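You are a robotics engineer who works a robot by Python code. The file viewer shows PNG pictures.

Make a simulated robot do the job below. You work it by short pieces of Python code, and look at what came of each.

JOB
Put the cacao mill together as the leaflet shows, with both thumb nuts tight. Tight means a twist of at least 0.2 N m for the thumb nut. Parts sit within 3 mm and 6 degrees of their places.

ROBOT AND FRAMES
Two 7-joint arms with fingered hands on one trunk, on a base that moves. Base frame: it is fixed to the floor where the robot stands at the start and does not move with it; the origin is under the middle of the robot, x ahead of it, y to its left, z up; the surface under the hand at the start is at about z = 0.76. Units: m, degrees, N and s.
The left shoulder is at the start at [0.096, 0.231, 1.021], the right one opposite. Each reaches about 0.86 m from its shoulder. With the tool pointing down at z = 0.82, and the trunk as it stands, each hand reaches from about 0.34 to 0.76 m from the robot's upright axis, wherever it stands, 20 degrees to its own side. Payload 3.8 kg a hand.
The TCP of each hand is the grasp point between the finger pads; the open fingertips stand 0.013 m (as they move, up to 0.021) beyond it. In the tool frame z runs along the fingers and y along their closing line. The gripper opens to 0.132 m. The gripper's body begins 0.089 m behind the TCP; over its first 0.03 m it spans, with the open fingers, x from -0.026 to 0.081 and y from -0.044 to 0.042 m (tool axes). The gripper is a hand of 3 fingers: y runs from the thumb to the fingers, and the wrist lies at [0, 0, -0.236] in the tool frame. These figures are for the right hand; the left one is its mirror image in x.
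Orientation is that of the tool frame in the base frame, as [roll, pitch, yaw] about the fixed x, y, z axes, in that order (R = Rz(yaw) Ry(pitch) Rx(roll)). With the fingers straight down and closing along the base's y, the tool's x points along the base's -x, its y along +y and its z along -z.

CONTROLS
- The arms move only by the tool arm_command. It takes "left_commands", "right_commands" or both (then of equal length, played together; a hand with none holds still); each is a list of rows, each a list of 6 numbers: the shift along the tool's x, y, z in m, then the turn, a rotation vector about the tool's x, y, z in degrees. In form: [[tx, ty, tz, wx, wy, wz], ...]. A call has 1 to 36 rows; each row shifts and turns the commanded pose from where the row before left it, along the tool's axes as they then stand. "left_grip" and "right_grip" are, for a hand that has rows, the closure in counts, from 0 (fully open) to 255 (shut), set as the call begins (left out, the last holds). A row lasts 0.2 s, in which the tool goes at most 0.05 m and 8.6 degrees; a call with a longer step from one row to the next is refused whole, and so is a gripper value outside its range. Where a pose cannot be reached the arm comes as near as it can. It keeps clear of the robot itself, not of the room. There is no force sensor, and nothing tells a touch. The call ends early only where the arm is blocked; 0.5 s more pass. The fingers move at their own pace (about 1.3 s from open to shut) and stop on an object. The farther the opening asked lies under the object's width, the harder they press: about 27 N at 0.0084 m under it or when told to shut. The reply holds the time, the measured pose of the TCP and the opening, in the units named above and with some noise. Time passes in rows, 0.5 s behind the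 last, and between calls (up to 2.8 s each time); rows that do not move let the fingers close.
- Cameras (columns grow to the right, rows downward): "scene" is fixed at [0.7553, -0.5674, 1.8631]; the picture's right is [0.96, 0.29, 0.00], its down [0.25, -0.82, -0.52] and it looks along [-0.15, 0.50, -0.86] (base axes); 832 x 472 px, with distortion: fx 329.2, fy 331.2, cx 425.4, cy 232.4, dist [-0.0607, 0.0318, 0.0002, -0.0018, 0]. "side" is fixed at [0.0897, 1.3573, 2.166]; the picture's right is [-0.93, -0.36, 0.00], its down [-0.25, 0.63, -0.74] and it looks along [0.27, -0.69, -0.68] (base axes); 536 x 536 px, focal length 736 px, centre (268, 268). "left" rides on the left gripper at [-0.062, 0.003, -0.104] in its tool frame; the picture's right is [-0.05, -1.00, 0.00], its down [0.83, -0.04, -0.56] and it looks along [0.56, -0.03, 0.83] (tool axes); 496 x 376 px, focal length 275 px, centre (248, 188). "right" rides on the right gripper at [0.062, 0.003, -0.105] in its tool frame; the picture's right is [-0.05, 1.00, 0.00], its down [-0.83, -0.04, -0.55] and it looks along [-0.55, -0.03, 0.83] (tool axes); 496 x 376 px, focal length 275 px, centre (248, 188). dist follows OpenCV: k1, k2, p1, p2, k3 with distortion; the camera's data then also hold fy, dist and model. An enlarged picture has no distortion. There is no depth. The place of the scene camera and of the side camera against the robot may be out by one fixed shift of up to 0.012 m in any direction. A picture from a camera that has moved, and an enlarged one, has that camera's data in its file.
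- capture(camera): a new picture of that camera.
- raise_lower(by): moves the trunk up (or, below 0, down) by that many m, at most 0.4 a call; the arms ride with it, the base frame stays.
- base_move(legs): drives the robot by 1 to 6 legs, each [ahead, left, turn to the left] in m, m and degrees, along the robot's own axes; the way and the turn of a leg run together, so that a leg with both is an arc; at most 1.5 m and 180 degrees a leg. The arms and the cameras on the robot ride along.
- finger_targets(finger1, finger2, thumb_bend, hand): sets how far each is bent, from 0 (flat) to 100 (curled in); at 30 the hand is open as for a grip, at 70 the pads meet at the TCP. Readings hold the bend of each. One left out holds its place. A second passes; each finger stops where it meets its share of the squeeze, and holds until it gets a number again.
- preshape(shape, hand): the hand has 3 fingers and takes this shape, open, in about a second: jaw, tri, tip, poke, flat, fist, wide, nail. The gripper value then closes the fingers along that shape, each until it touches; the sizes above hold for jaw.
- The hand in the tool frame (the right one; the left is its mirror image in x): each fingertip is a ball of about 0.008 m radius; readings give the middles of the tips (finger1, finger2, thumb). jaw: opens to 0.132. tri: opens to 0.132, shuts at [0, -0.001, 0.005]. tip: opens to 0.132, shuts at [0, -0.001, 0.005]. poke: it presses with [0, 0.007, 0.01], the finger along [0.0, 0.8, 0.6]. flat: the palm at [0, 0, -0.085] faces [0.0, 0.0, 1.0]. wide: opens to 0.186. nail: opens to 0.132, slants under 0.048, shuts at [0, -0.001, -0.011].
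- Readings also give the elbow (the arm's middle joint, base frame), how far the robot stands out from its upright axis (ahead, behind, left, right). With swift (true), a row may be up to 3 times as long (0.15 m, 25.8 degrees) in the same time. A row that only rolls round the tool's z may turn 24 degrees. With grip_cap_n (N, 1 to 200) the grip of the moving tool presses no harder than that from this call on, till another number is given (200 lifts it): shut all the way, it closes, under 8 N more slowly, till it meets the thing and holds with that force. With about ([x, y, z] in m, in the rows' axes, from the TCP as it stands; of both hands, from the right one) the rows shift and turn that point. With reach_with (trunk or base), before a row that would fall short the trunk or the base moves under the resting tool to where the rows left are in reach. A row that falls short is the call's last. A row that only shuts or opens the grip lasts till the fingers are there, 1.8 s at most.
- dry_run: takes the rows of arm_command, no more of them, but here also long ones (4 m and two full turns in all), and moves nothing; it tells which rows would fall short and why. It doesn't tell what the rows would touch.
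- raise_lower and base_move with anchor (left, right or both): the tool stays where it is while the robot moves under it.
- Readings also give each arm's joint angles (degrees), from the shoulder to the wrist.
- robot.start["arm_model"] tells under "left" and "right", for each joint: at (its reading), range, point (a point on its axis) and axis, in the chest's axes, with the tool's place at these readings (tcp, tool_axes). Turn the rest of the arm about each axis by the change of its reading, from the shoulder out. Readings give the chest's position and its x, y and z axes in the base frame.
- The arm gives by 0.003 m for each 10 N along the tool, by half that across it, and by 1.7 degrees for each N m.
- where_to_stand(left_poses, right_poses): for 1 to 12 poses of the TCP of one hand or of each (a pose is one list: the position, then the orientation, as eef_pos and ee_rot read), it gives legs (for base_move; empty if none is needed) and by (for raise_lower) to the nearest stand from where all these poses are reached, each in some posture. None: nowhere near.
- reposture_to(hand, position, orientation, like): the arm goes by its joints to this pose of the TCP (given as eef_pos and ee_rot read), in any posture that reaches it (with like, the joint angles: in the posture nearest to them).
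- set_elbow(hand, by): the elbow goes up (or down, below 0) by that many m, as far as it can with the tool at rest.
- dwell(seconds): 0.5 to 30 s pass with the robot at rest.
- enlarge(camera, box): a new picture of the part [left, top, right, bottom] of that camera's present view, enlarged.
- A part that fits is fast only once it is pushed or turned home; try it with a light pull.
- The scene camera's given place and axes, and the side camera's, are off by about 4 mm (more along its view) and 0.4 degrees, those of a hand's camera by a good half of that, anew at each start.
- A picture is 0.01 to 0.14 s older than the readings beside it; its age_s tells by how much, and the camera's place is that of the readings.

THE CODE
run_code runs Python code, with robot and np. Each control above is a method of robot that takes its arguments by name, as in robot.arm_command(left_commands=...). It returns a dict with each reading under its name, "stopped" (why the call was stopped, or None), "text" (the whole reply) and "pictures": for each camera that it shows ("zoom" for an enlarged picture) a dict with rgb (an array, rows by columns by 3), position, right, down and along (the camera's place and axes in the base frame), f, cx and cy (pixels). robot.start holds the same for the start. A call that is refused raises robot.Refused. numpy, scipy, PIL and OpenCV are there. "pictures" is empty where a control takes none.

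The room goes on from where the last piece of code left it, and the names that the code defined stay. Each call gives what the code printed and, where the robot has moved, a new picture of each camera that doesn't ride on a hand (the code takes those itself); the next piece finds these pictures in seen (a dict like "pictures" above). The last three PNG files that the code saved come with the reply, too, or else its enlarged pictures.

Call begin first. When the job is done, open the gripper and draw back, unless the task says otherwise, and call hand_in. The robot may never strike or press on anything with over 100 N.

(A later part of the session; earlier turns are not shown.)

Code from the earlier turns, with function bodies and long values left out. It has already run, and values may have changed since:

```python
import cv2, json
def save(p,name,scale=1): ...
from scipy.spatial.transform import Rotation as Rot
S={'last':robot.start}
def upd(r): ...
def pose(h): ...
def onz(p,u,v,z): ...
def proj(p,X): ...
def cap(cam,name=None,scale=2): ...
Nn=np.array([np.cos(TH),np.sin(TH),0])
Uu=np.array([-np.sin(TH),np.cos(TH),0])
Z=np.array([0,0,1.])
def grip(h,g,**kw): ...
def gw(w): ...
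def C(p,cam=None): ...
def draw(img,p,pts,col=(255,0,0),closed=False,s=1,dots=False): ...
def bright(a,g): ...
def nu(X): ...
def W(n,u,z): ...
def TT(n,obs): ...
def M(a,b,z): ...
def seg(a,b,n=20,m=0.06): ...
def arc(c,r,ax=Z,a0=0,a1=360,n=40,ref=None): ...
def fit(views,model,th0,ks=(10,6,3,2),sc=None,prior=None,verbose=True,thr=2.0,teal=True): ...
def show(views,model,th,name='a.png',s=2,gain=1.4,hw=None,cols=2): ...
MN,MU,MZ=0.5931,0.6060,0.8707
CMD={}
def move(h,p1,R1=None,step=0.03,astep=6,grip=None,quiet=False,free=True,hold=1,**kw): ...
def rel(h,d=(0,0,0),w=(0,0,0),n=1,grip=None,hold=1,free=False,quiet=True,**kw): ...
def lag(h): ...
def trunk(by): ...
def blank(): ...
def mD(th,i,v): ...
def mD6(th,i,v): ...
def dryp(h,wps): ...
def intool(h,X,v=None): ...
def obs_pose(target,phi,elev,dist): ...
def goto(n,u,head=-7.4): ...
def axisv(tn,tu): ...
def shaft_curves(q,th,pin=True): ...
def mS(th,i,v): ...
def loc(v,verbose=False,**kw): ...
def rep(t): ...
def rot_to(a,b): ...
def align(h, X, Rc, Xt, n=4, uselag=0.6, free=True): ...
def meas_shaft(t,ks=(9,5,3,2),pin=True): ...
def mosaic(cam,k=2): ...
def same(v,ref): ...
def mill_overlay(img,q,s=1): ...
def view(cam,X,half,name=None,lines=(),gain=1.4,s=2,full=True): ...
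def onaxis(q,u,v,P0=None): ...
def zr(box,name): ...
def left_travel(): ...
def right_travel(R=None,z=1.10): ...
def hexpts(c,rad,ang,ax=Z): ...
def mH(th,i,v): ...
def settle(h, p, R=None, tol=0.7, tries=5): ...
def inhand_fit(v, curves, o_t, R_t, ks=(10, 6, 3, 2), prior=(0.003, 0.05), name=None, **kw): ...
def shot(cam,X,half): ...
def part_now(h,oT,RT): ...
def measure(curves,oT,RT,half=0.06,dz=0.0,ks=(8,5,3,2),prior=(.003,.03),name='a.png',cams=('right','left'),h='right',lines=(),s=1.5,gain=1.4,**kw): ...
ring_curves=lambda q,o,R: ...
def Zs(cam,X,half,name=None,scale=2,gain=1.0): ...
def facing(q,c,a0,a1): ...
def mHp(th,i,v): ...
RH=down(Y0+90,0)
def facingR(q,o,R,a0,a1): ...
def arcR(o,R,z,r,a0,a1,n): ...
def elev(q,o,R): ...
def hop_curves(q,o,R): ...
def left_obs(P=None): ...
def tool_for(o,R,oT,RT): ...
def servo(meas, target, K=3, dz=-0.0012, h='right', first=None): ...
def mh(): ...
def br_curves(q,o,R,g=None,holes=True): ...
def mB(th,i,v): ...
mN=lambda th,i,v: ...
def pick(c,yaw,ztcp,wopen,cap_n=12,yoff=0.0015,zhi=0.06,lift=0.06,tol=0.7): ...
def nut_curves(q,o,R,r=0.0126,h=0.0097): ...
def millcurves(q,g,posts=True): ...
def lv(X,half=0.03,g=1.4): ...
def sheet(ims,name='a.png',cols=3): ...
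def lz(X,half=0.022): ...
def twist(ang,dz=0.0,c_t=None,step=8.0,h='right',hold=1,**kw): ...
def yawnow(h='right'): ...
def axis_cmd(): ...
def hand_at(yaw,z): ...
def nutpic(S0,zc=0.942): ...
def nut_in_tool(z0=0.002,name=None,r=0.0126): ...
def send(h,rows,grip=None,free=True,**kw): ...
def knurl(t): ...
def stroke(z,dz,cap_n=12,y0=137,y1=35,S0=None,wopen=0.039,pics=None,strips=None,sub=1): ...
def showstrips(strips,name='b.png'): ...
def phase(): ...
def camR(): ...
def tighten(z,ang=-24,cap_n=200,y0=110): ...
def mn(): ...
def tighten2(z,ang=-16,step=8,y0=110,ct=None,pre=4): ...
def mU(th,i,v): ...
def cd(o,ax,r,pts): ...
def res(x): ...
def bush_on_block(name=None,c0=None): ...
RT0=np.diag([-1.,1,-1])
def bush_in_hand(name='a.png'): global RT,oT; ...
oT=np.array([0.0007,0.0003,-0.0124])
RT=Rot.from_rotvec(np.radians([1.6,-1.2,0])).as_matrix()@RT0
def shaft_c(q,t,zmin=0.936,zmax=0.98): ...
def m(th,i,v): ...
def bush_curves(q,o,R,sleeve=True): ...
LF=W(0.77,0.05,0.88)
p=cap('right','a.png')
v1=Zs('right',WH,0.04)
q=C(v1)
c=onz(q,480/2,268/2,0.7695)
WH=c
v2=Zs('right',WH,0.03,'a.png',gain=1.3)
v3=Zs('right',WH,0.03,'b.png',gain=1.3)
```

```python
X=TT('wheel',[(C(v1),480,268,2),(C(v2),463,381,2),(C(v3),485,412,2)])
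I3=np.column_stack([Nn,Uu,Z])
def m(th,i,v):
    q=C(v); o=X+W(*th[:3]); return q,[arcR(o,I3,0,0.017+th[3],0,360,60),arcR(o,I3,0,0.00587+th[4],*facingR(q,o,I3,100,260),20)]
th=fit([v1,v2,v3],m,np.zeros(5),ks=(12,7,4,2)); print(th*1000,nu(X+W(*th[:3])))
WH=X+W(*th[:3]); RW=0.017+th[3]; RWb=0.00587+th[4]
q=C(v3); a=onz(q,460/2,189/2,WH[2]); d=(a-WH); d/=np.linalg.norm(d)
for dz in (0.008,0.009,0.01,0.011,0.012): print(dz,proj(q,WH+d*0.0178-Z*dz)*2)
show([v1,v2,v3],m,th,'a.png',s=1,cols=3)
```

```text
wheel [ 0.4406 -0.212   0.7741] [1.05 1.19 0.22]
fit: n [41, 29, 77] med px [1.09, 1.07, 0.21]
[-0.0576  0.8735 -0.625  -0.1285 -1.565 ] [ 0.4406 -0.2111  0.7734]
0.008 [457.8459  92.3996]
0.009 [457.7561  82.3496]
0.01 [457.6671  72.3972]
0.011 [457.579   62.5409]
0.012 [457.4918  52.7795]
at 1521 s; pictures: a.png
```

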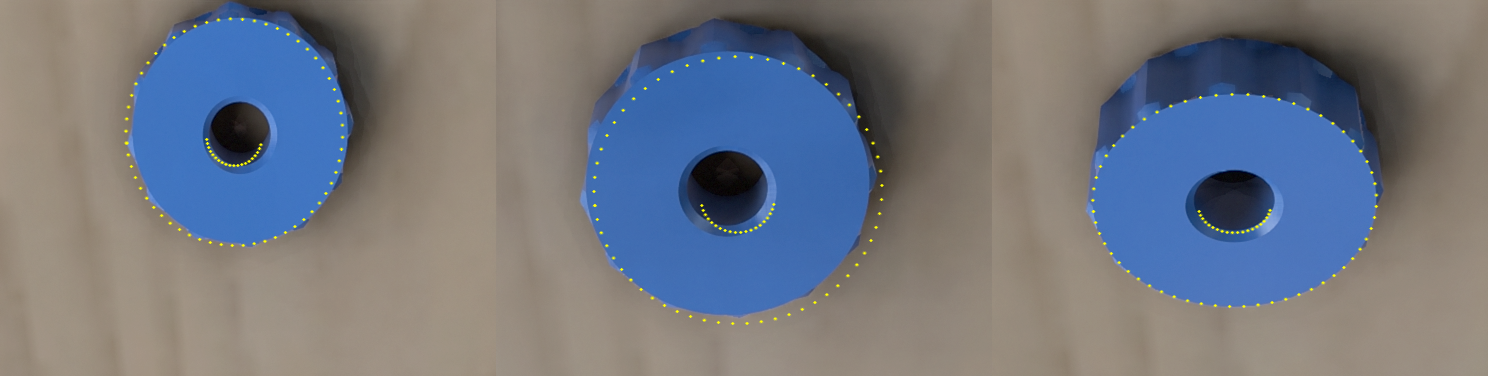

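```python
WH=W(0.4405,-0.2108,0.7715)
def wheel_curves(q,o,R):
    e=elev(q,o,R); cs=[]
    if e>25:
        cs+=[arcR(o,R,0,0.0169,*facingR(q,o,R,-50,50),24),arcR(o,R,0,0.0169,*facingR(q,o,R,140,220),20),arcR(o,R,0,0.0058,*facingR(q,o,R,110,250),16),arcR(o,R,-0.001,0.0047,*facingR(q,o,R,-40,40),10)]
    return cs
def in_tool(curves,c0,half=0.035,name=None,R0=None,ks=(14,8,4,2),pz=0.0005):
    v=Zs('right',c0,half); q=C(v); R0=I3 if R0 is None else R0
    def m(th,i,vv): return q,curves(q,c0+W(*th[:3]),R0)
    th=fit([v],m,np.zeros(3),ks=ks,prior=[.003,.003,pz])
    if name: show([v],m,th,name,s=1.5)
    c=c0+W(*th[:3]); p,R=v['tcp']; print('part',nu(c),'in tool',np.round(R.T@(c-p)*1000,1)); return c
def descend(zmin,dz=0.002,thr=1.8):
    while CMD['right'][0][2]>zmin:
        r=rel('right',(0,0,-dz),n=1,hold=2,quiet=False)
        if lag('right')[2]>thr: break
grip('right',gw(0.047))
P=WH-RH[:,1]*0.001; P[2]=0.785
move('right',P+Z*0.015,RH,step=0.02); move('right',P,RH,step=0.008)
c=in_tool(wheel_curves,WH,name='a.png')
```

```text
right at [ 0.4427 -0.2109  0.8001] err [ 1.2 -0.1  0.1] [-0.1  0.2  0.1] J [111, 70, -69, 120, 95, -90, -103] w 0.0486
right at [ 0.441  -0.2106  0.785 ] err [-0.5  0.2  0. ] [-0.1  0.2  0.1] J [109, 69, -70, 120, 93, -88, -103] w 0.0486
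fit: n [70] med px [0.23]
part [ 0.442  -0.2121  0.7708] in tool [ 1.5 -1.  14.2]
at 1523 s; pictures: scene, side, a.png
```

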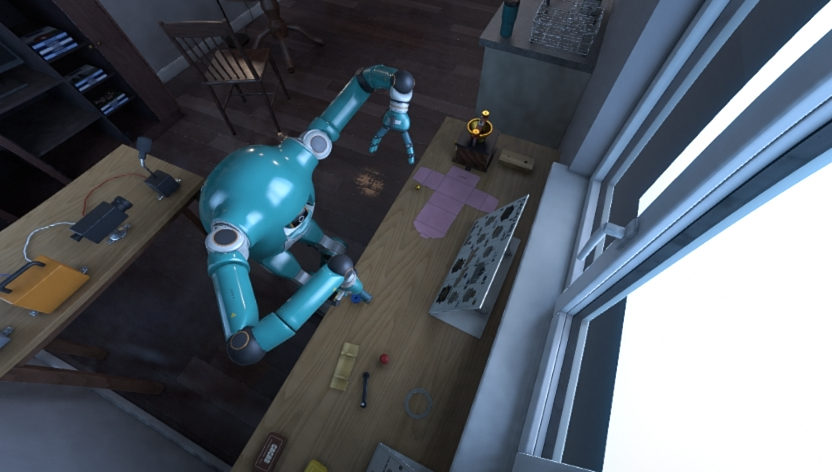

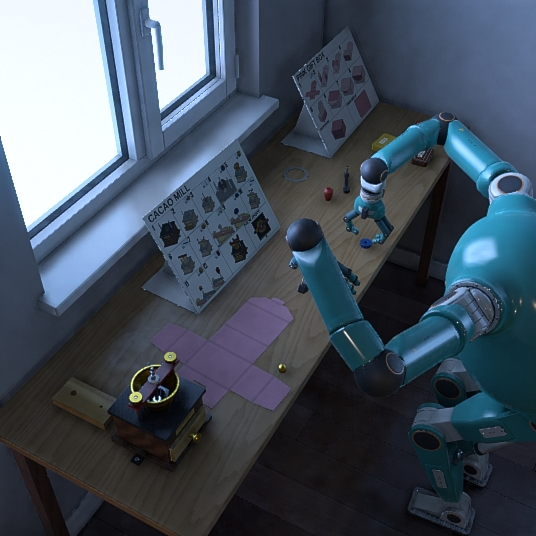

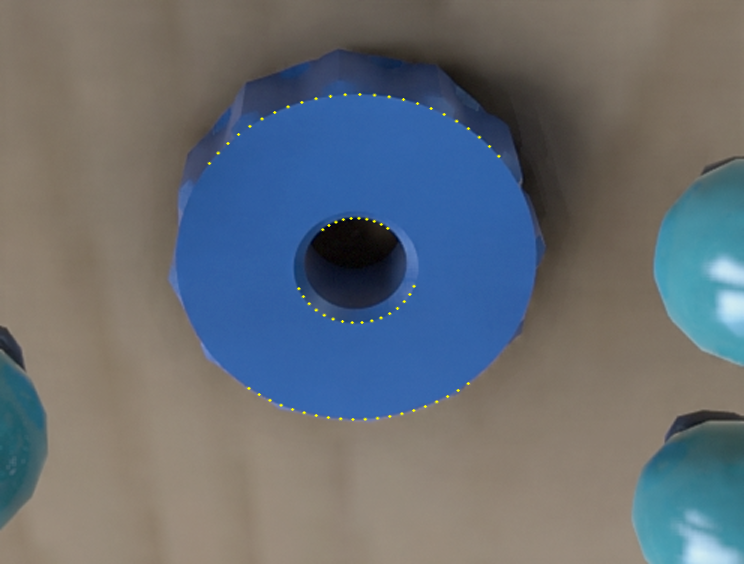

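```python
WH=W(0.4412,-0.2114,0.771)
P=WH-RH[:,1]*0.001; P[2]=0.764
move('right',P,RH,step=0.006)
descend(0.754)
c=in_tool(wheel_curves,WH)
ims=[bright(Zs('right',WH,0.045)['rgb'],1.2)]
r=grip('right',255,grip_cap_n=5); r=rel('right',hold=3,quiet=False); print(r['right_fingertips'],r['right_bend'])
ims.append(bright(Zs('right',WH,0.045)['rgb'],1.2))
r=rel('right',(0,0,0.008),n=2,hold=2,free=True,quiet=False); print(r['right_fingertips'])
ims.append(bright(Zs('right',pose('right')[0]+Z*0.013,0.045)['rgb'],1.2)); sheet(ims)
```

```text
right at [ 0.4444 -0.2104  0.7622] err [ 2.2  1.  -1.8] [-0.1  0.2  0.1] J [107, 68, -71, 120, 90, -87, -103] w 0.0486
right at [ 0.4423 -0.2109  0.7624] lag [-0.3  0.3  0.8] w 0.0486
right at [ 0.4442 -0.2106  0.7605] lag [1.6 0.5 0.9] w 0.0486
right at [ 0.443  -0.2109  0.7589] lag [0.3 0.3 1.3] w 0.0486
right at [ 0.4434 -0.211   0.7583] lag [0.7 0.2 2.7] w 0.0486
fit: n [70] med px [0.19]
part [ 0.4407 -0.2115  0.7715] in tool [  0.6   2.8 -13.1]
right at [ 0.4434 -0.2108  0.7579] lag [0.8 0.3 2.3] w 0.0286
[[0.0114, 0.0213, -0.0115], [-0.0115, 0.0212, -0.0109], [0.0007, -0.0242, -0.0116]] [67.0, 67.0, 49.0]
right at [ 0.4424 -0.2104  0.7643] lag [-0.2  0.6  0.6] w 0.028
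[[0.0114, 0.0213, -0.0115], [-0.0115, 0.0212, -0.0109], [0.0007, -0.0242, -0.0116]]
at 1530 s; pictures: scene, side, a.png
```

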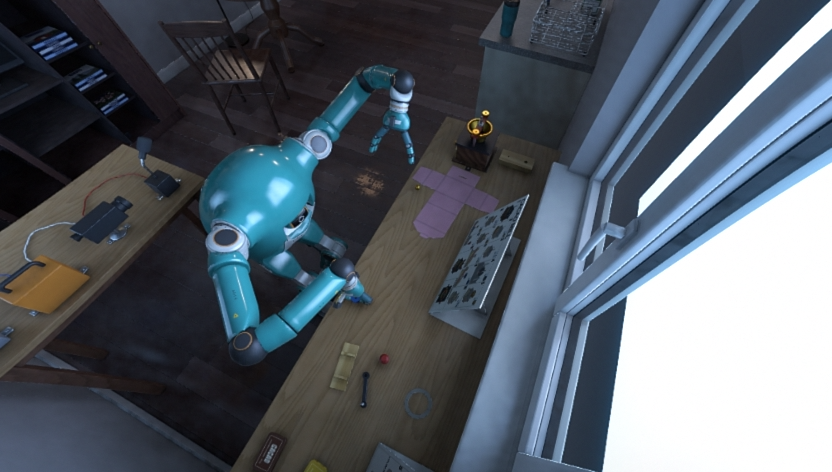

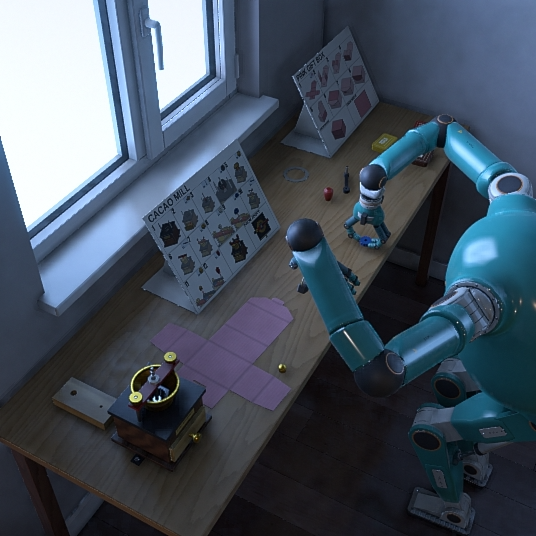

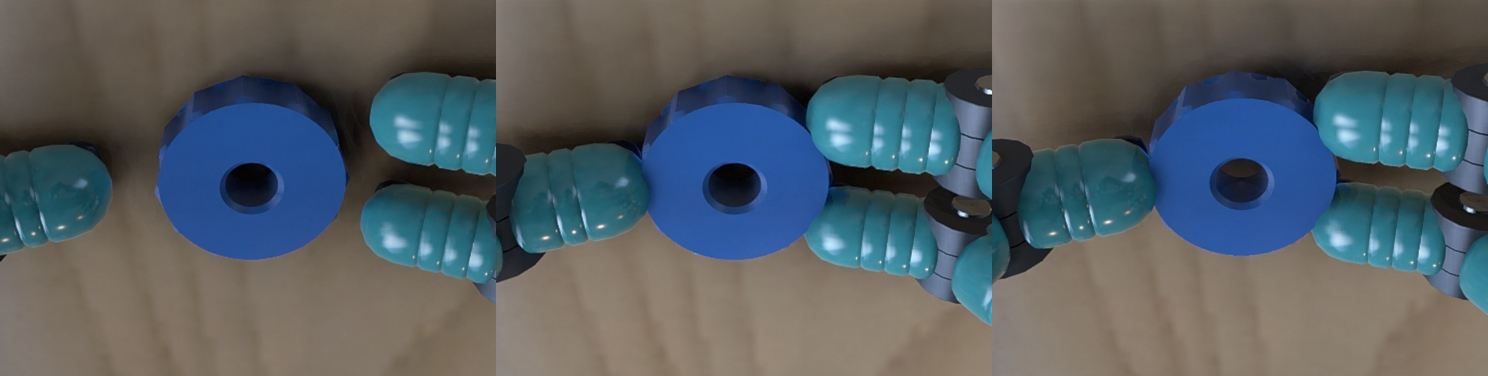

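```python
def part_in_hand(curves,name='a.png',half=0.035,prior=(.002,.04),ks=(10,6,3,2)):
    global oT,RT
    p,R=pose('right'); v=Zs('right',p+R@oT,half)
    oT,RT=inhand_fit(v,curves,oT,RT,name=name,prior=prior,ks=ks)
    print('axis in tool',np.round(np.degrees(RT[:2,2]),1),'w',S['last']['right_width'])
oT=np.array([0.0005,0.0005,-0.0132]); RT=RT0.copy()
r=rel('right',(0,0,0.016),n=2,hold=2,free=True,quiet=False)
part_in_hand(wheel_curves,'a.png')
upd(robot.dwell(seconds=4))
part_in_hand(wheel_curves,'b.png')
```

```text
right at [ 0.4421 -0.2097  0.7792] lag [-0.4  1.  -0.4] w 0.028
fit: n [68] med px [0.16]
in hand mm [  1.48  -1.31 -15.26] turn [ 0.21  0.05 -0.  ]
axis in tool [-0.   0.2] w 0.028
fit: n [68] med px [0.23]
in hand mm [  1.42  -1.27 -15.29] turn [ 0.05  0.05 -0.  ]
axis in tool [-0.1  0.3] w 0.028
at 1535 s; pictures: scene, side, a.png, b.png
```

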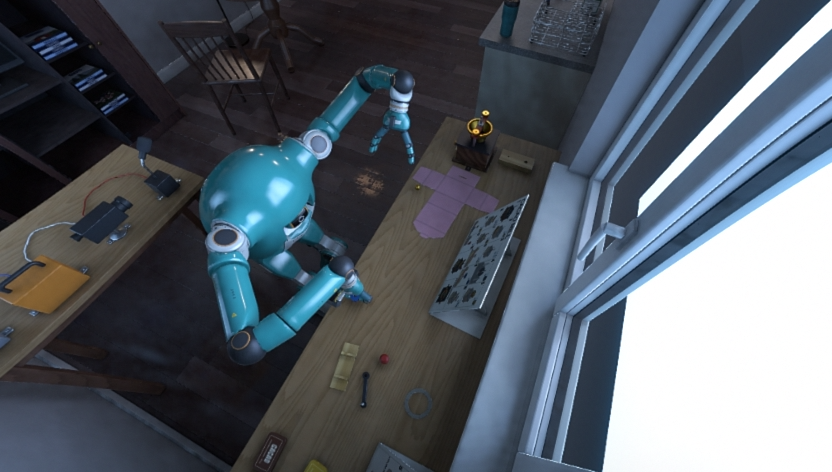

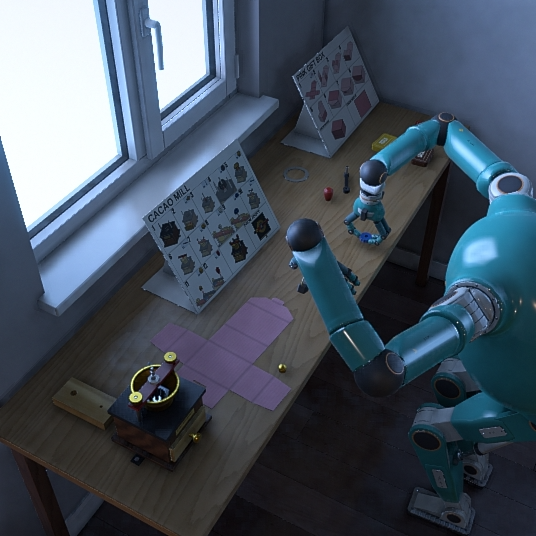

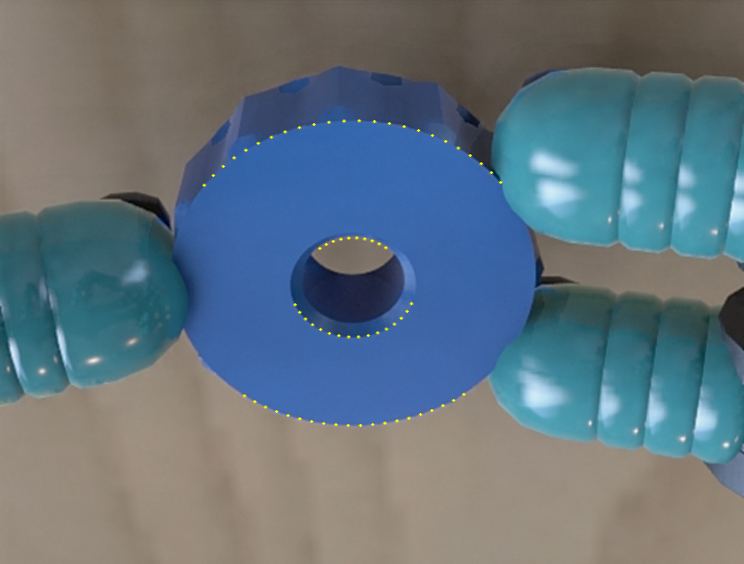

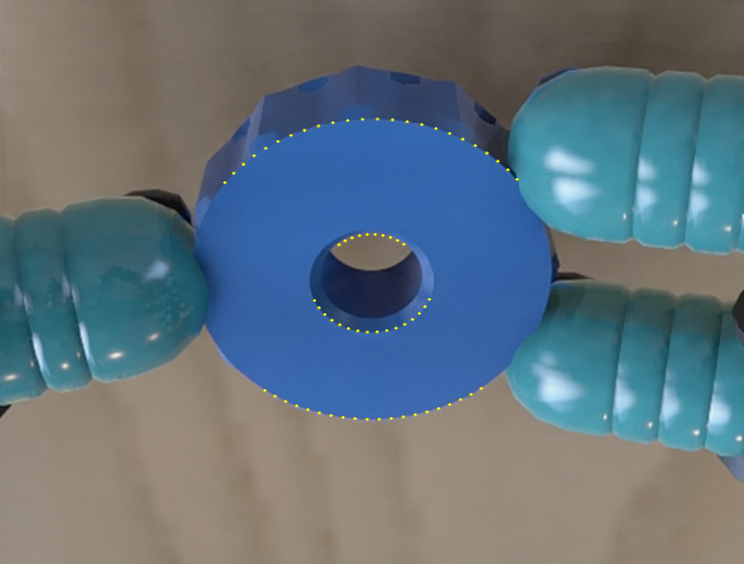

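```python
CT=[]
def note_ct():
    v=cap('right'); p,R=pose('right'); A=np.column_stack([v['right'],v['down'],v['along']])
    CT.append((R.T@(np.array(v['position'])-p),Rot.from_matrix(R.T@A).as_quat()))
note_ct()
move('right',W(0.46,-0.22,0.90),RH,step=0.015,quiet=True); note_ct()
move('right',W(0.47,-0.25,1.0),RH,step=0.02,quiet=True); note_ct()
trunk(0.1); note_ct()
goto(0.045,0.62); note_ct()
print(nu(pose('right')[0]),nu(pose('left')[0]),S['last']['right_width'])
move('right',M(0,0,1.05),RH,step=0.015,astep=3); note_ct()
part_in_hand(wheel_curves,'a.png')
left_obs(); note_ct()
print(np.round([c[0]*1000 for c in CT],1))
```

```text
trunk [-0.406, 0.076] None
base [0.0439 0.6252] -6.9 stopped None t 1547.3
[0.5275 0.4332 1.0987] [0.4363 0.9145 1.1276] 0.0276
right at [0.5939 0.6052 1.0514] err [ 0.8 -0.8  1.4] [0.1 0.  0.2] J [128, 39, -74, 70, 105, -101, -118] w 0.0277
fit: n [66] med px [0.16]
in hand mm [  0.61  -0.11 -14.19] turn [-0.43 -0.04  0.  ]
axis in tool [-0.1 -0.2] w 0.0277
[[  62.4    1.6 -104.6]
 [  62.3    3.9 -104.1]
 [  60.8    2.9 -103.4]
 [  61.     3.6 -103.4]
 [  60.3    2.8 -106.7]
 [  61.5    2.8 -103.8]
 [  61.5    2.9 -103.8]]
at 1553 s; pictures: scene, side, a.png
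```

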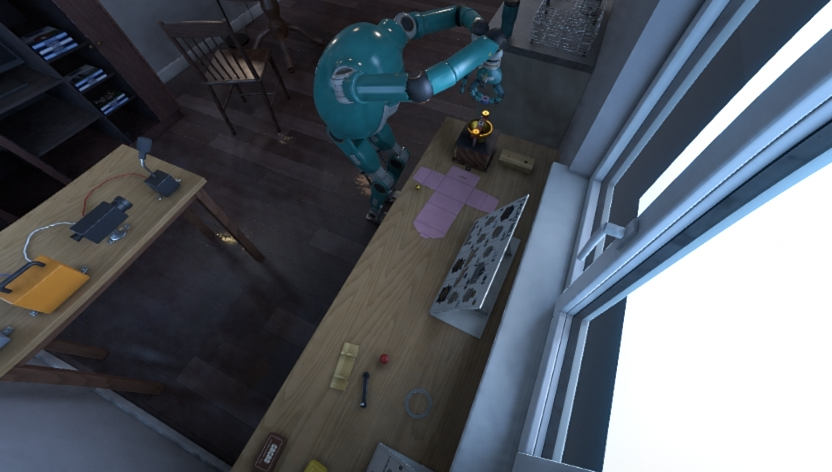

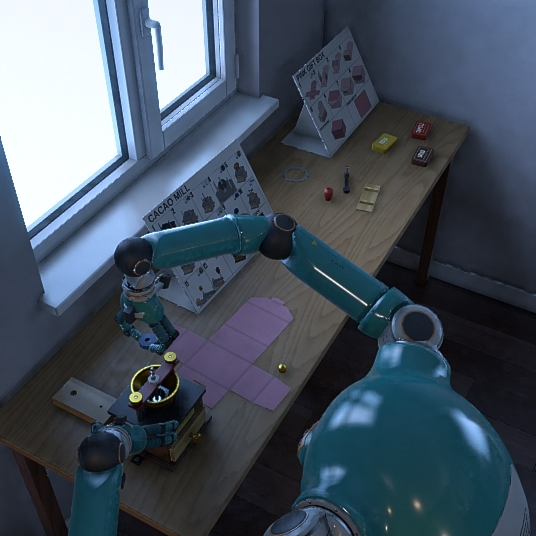

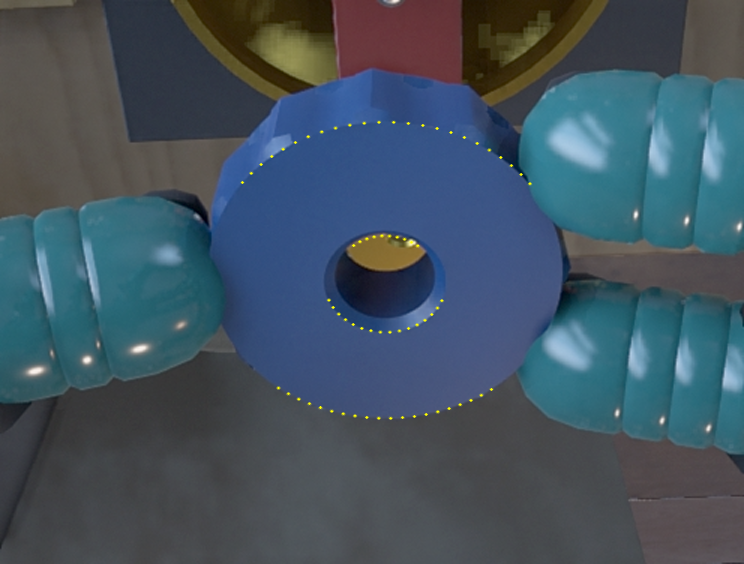

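```python
oT=np.array([0.0008,-0.0003,-0.0145]); RT=RT0.copy()
move('right',W(0.592,0.6068,0.979),RH,step=0.01)
def wheel_meas(name='a.png'):
    o0,R0=part_now('right',oT,RT); v=shot('right',o0-Z*0.01,0.04); o0=o0+W(*v['d'][:3])
    def m(th,i,vv): return v['q'],wheel_curves(v['q'],o0+W(*th[:3]),R0)
    th=fit([v],m,np.zeros(3),ks=(12,7,4,2),prior=[.003,.003,.001]); o=o0+W(*th[:3])
    print('wheel',np.round((nu(o)-[MN,MU,0])*1000,2),'camshift',np.round(v['d'][:3]*1000,1),'lag',np.round(lag('right'),1))
    if name: show([v],m,th,name,s=1.5)
    return o
o=wheel_meas()
v=shot('left',M(0,0,0.975),0.035)
def m(th,i,v): return v['q'],shaft_c(v['q'],[th[0],th[1],0],zmin=0.944)
th=fit([v],m,np.zeros(2),ks=(8,5,3,2),prior=[.002,.0002]); print('shaft at 0.97',th*1000)
img=cv2.resize(bright(v['rgb'],1.4),None,fx=2,fy=2,interpolation=cv2.INTER_CUBIC)
for c in [arc(o,0.0169),arc(o-Z*0.0105,0.0169),seg(o+Z*0.005,o-Z*0.04,5,0)]: draw(img,v['q'],c,(255,255,0),s=2)
save(img,'b.png')
```

```text
right at [0.5898 0.6068 0.9794] err [-2.2  0.   0.4] [-0.3  0.2 -0.4] J [121, 39, -76, 76, 102, -94, -114] w 0.0277
fit: n [65] med px [0.21]
wheel [ -2.53   0.09 993.31] camshift [ 0.9 -1.9 -0.4] lag [-1.5  0.   0.3]
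fit: n [44] med px [0.14]
shaft at 0.97 [0.0705 0.0002]
at 1556 s; pictures: scene, side, a.png, b.png
```

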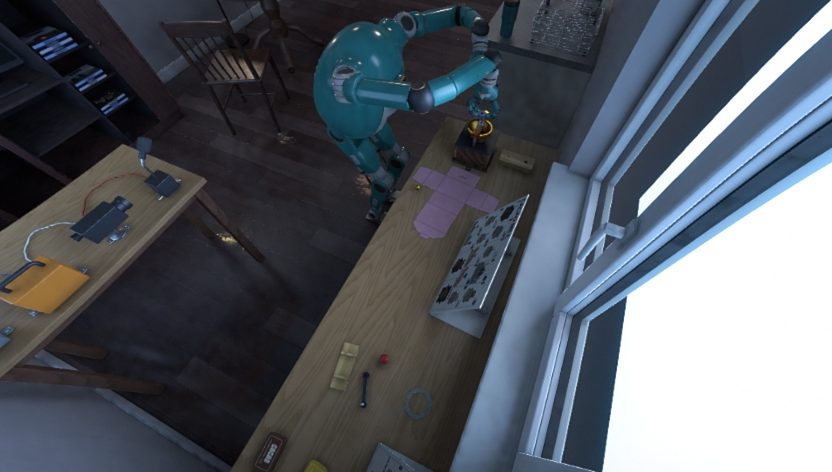

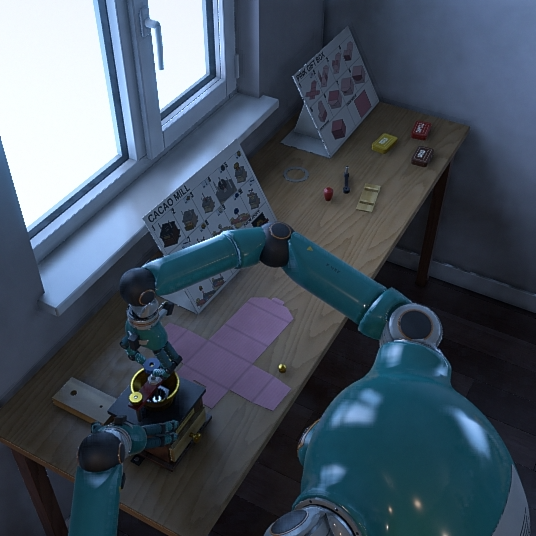

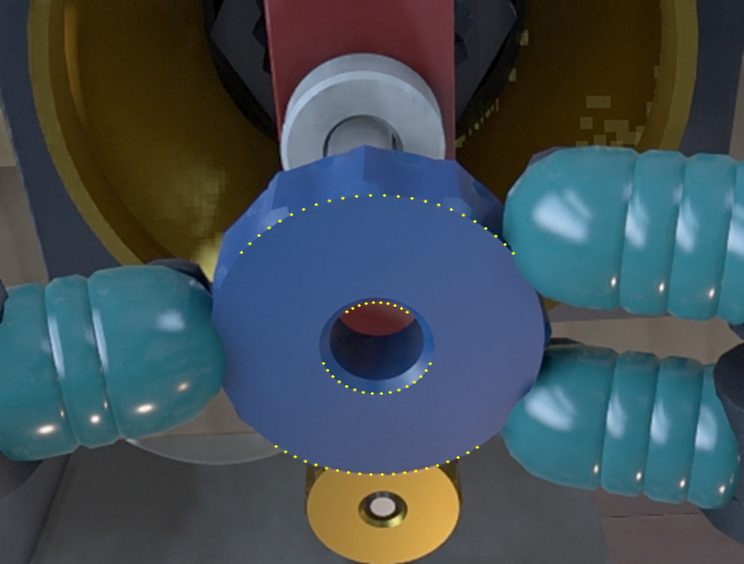

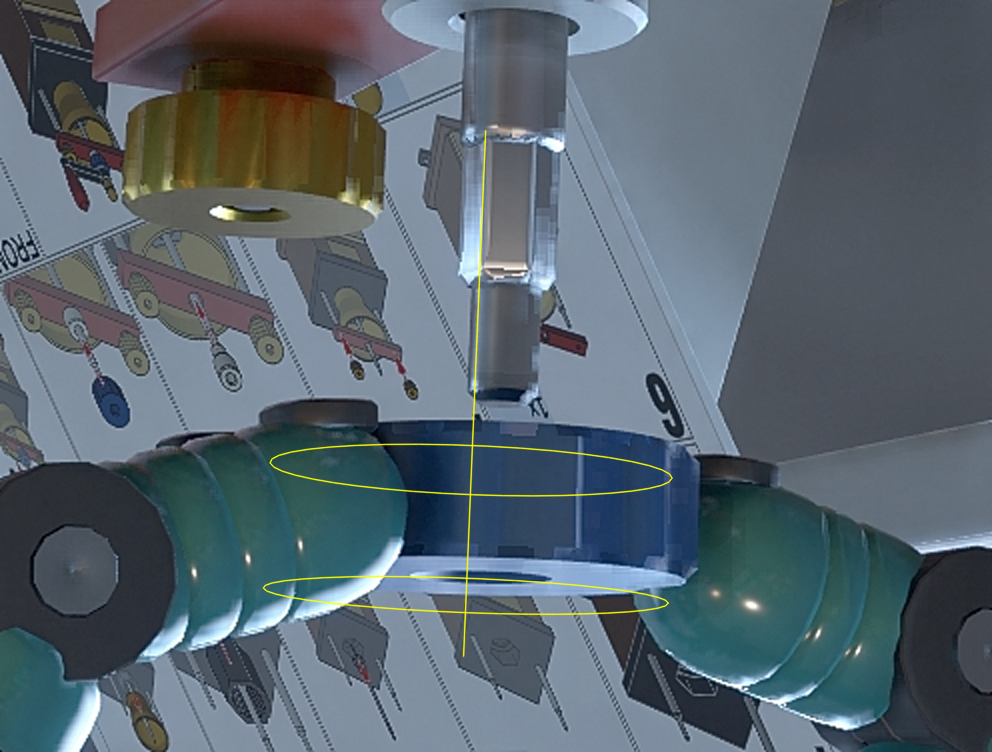

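```python
r=rel('right',(0.0003,-0.0005,-0.002),n=1,hold=2,quiet=False)
ims=[lv(M(0,0,0.968),0.04)]
for dz in (0.005,0.005,0.004,0.004):
    r=rel('right',(0,0,-dz),n=3,hold=2,quiet=False)
    ims.append(lv(M(0,0,0.965),0.04)); 
    if lag('right')[2]>2.2: break
p,R=pose('right'); ims.append(bright(Zs('right',p+R@oT,0.035)['rgb'],1.3))
sheet(ims,cols=3)
```

```text
right at [0.5905 0.6072 0.9772] lag [-1.   0.9  0.1] w 0.0277
right at [0.5896 0.6072 0.9713] lag [-1.9  0.9 -0.8] w 0.0277
right at [0.5924 0.6071 0.9669] lag [ 0.9  0.8 -0.2] w 0.0277
right at [0.591 0.607 0.962] lag [-0.5  0.7 -1.1] w 0.0277
right at [0.5909 0.6061 0.9572] lag [-0.7 -0.1 -1.9] w 0.0277
at 1561 s; pictures: scene, side, a.png
```

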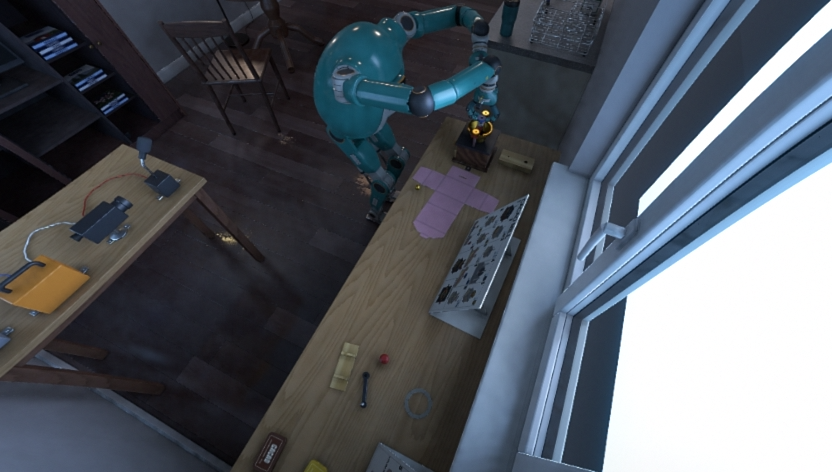

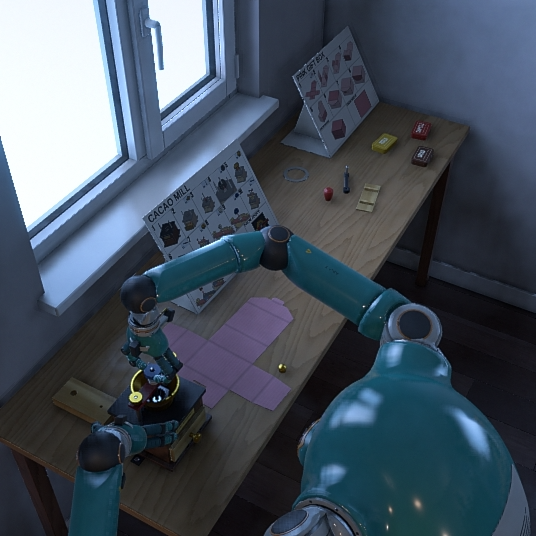

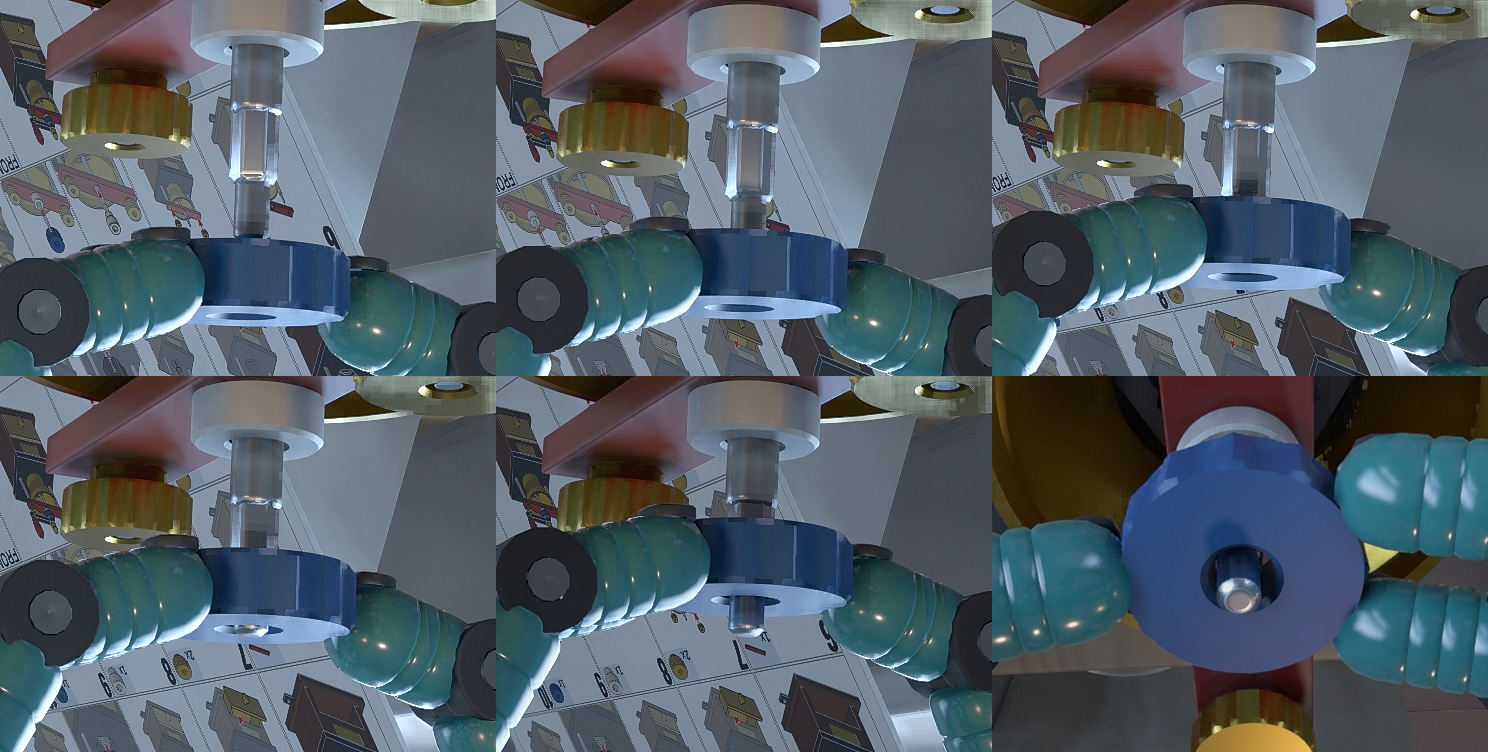

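```python
r=rel('right',(0.0007,0,0),n=1,hold=0)
ims=[]
for dz in (0.004,0.004,0.004,0.004,0.003):
    r=rel('right',(0,0,-dz),n=3,hold=2,quiet=False)
    ims.append(lv(M(0,0,0.955),0.035)); 
    if lag('right')[2]>2.2: break
p,R=pose('right'); ims.append(bright(Zs('right',p+R@oT,0.035)['rgb'],1.3))
sheet(ims,cols=3)
```

```text
right at [0.593  0.6088 0.9549] lag [ 0.8  2.6 -0.2] w 0.0277
right at [0.5917 0.6074 0.9508] lag [-0.5  1.1 -0.3] w 0.0277
right at [0.5934 0.6062 0.9472] lag [ 1.2 -0.   0.1] w 0.0277
right at [0.5926 0.6064 0.9426] lag [ 0.4  0.2 -0.5] w 0.0277
right at [0.5917 0.6067 0.9412] lag [-0.5  0.5  1.1] w 0.0281
at 1567 s; pictures: scene, side, a.png
```

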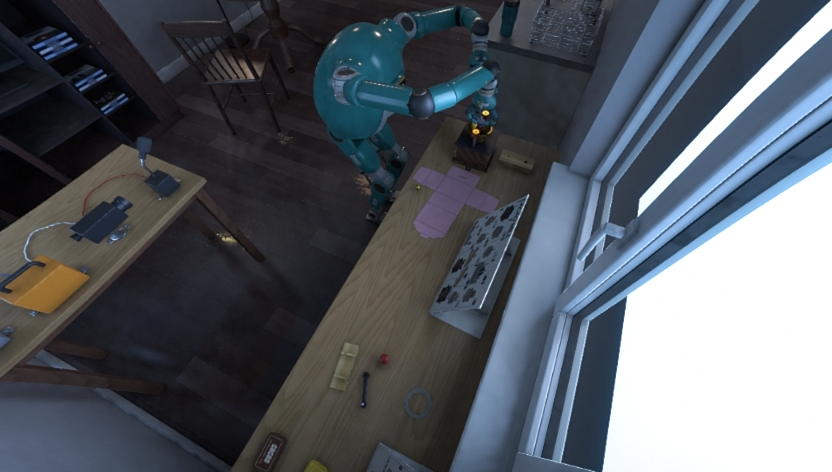

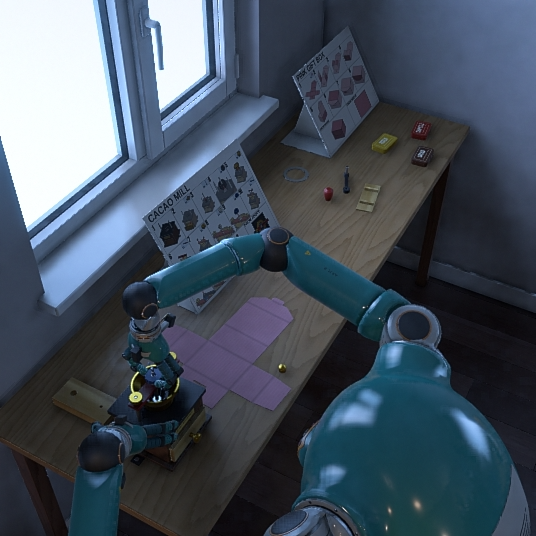

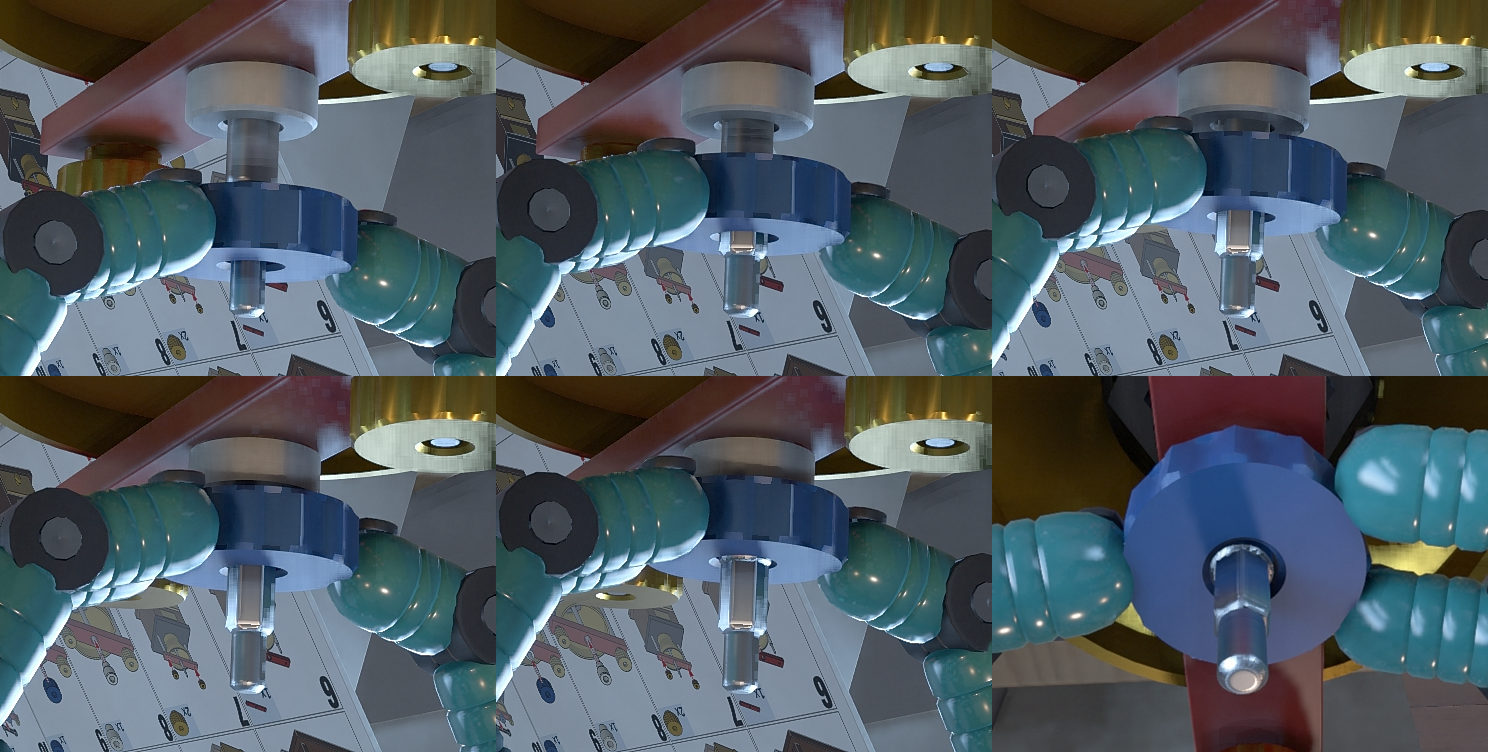

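```python
r=grip('right',gw(0.047)); r=rel('right',hold=2,quiet=False)
rel('right',(0,0,0.035),n=5,free=True,quiet=False)
hv1=shot('right',M(0,0,0.962),0.018); hv2=shot('left',M(0,0,0.958),0.02)
save(bright(hv1['rgb'],1.3),'a.png',2); save(bright(hv2['rgb'],1.4),'b.png',2)
```

```text
right at [0.5917 0.606  0.9408] lag [-0.5 -0.2  0.7] w 0.0481
right at [0.5904 0.6084 0.9743] lag [-1.4  1.7 -0.6] w 0.0481
at 1570 s; pictures: scene, side, a.png, b.png
```

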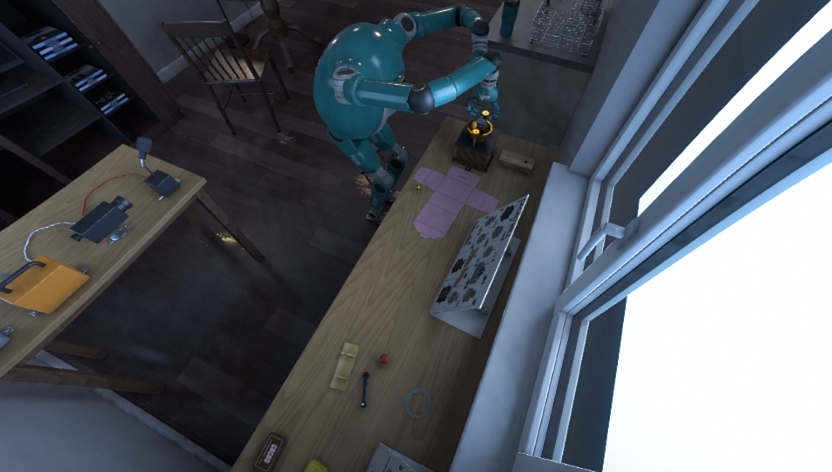

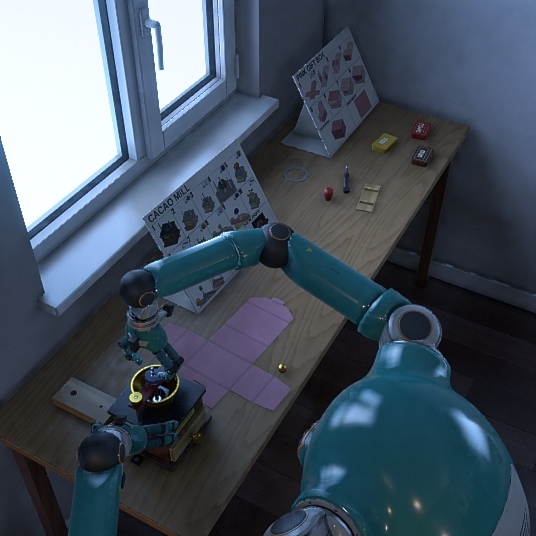

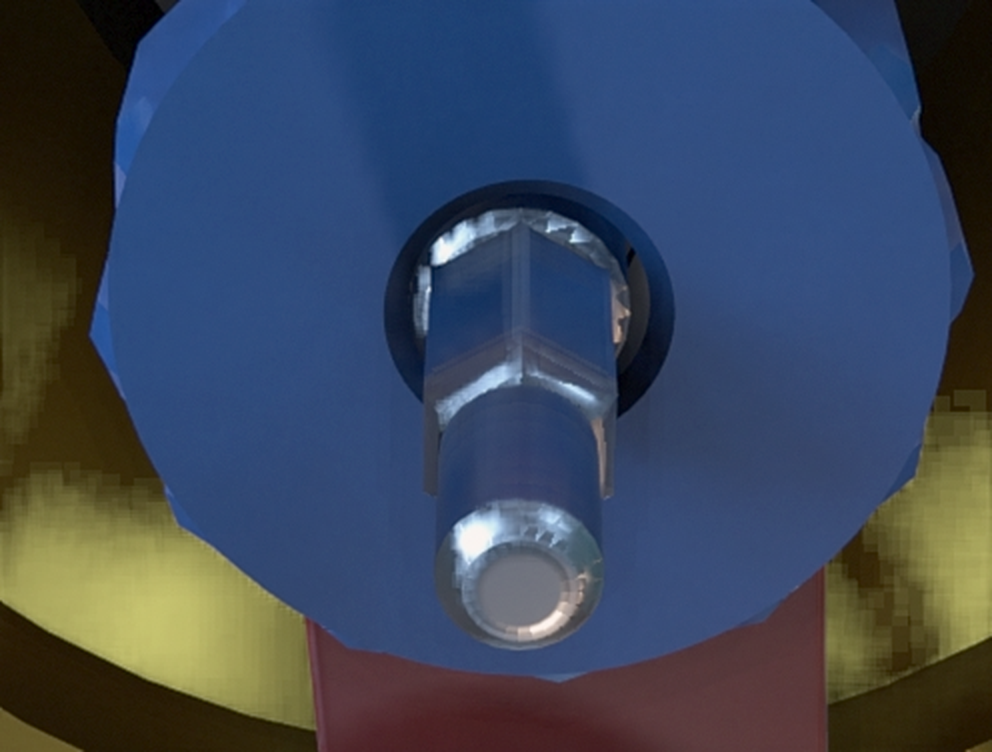

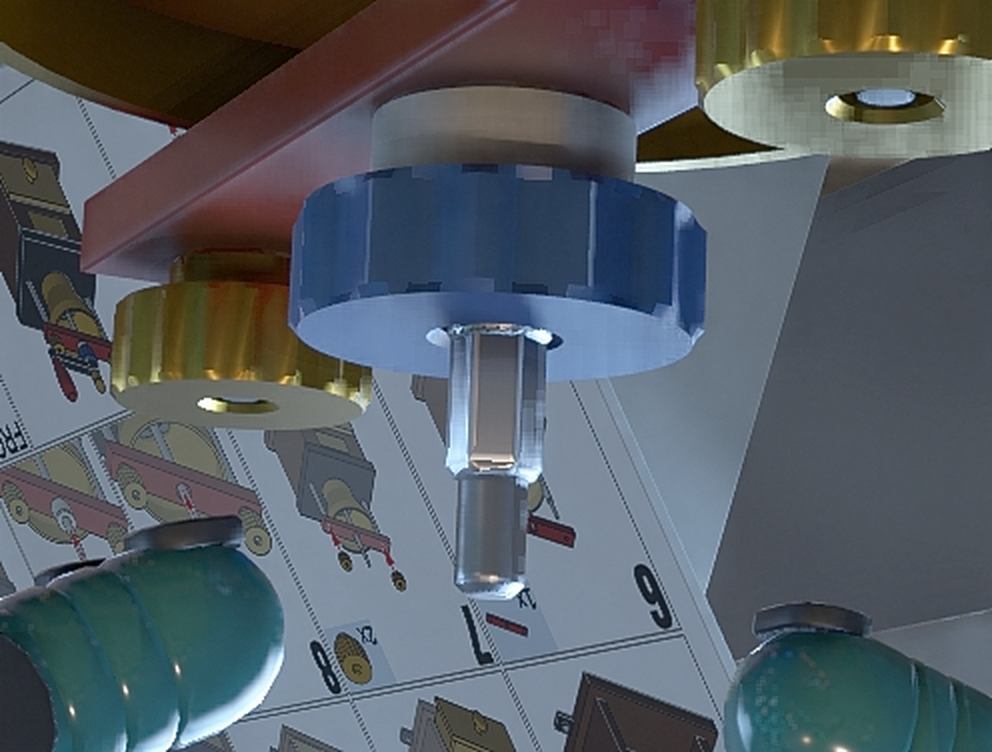

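```python
rel('right',(0,0,0.05),n=5,free=True)
move('right',M(-0.03,-0.03,1.10),RH,step=0.02,quiet=True)
left_travel(); right_travel(RH)
goto(0.03,-0.25); trunk(-0.1)
CR=W(0.61,-0.445,0.77)
move('right',W(0.61,-0.42,0.93),RH,step=0.025); note_ct()
cv1=Zs('right',CR,0.08,'a.png',gain=1.5)
p=cap('right','b.png')
Zs('side',CR,0.08,'c.png',scale=1.5,gain=1.5); None
```

```text
base [ 0.0337 -0.2435] -6.9 stopped None t 1586.1
trunk [-0.301, 0.18] None
right at [ 0.6112 -0.4213  0.9299] err [ 1.2 -1.3 -0.1] [-0.  -0.  -0.2] J [128, 63, -70, 83, 102, -103, -128] w 0.0481
at 1590 s; pictures: scene, side, a.png, b.png, c.png
```

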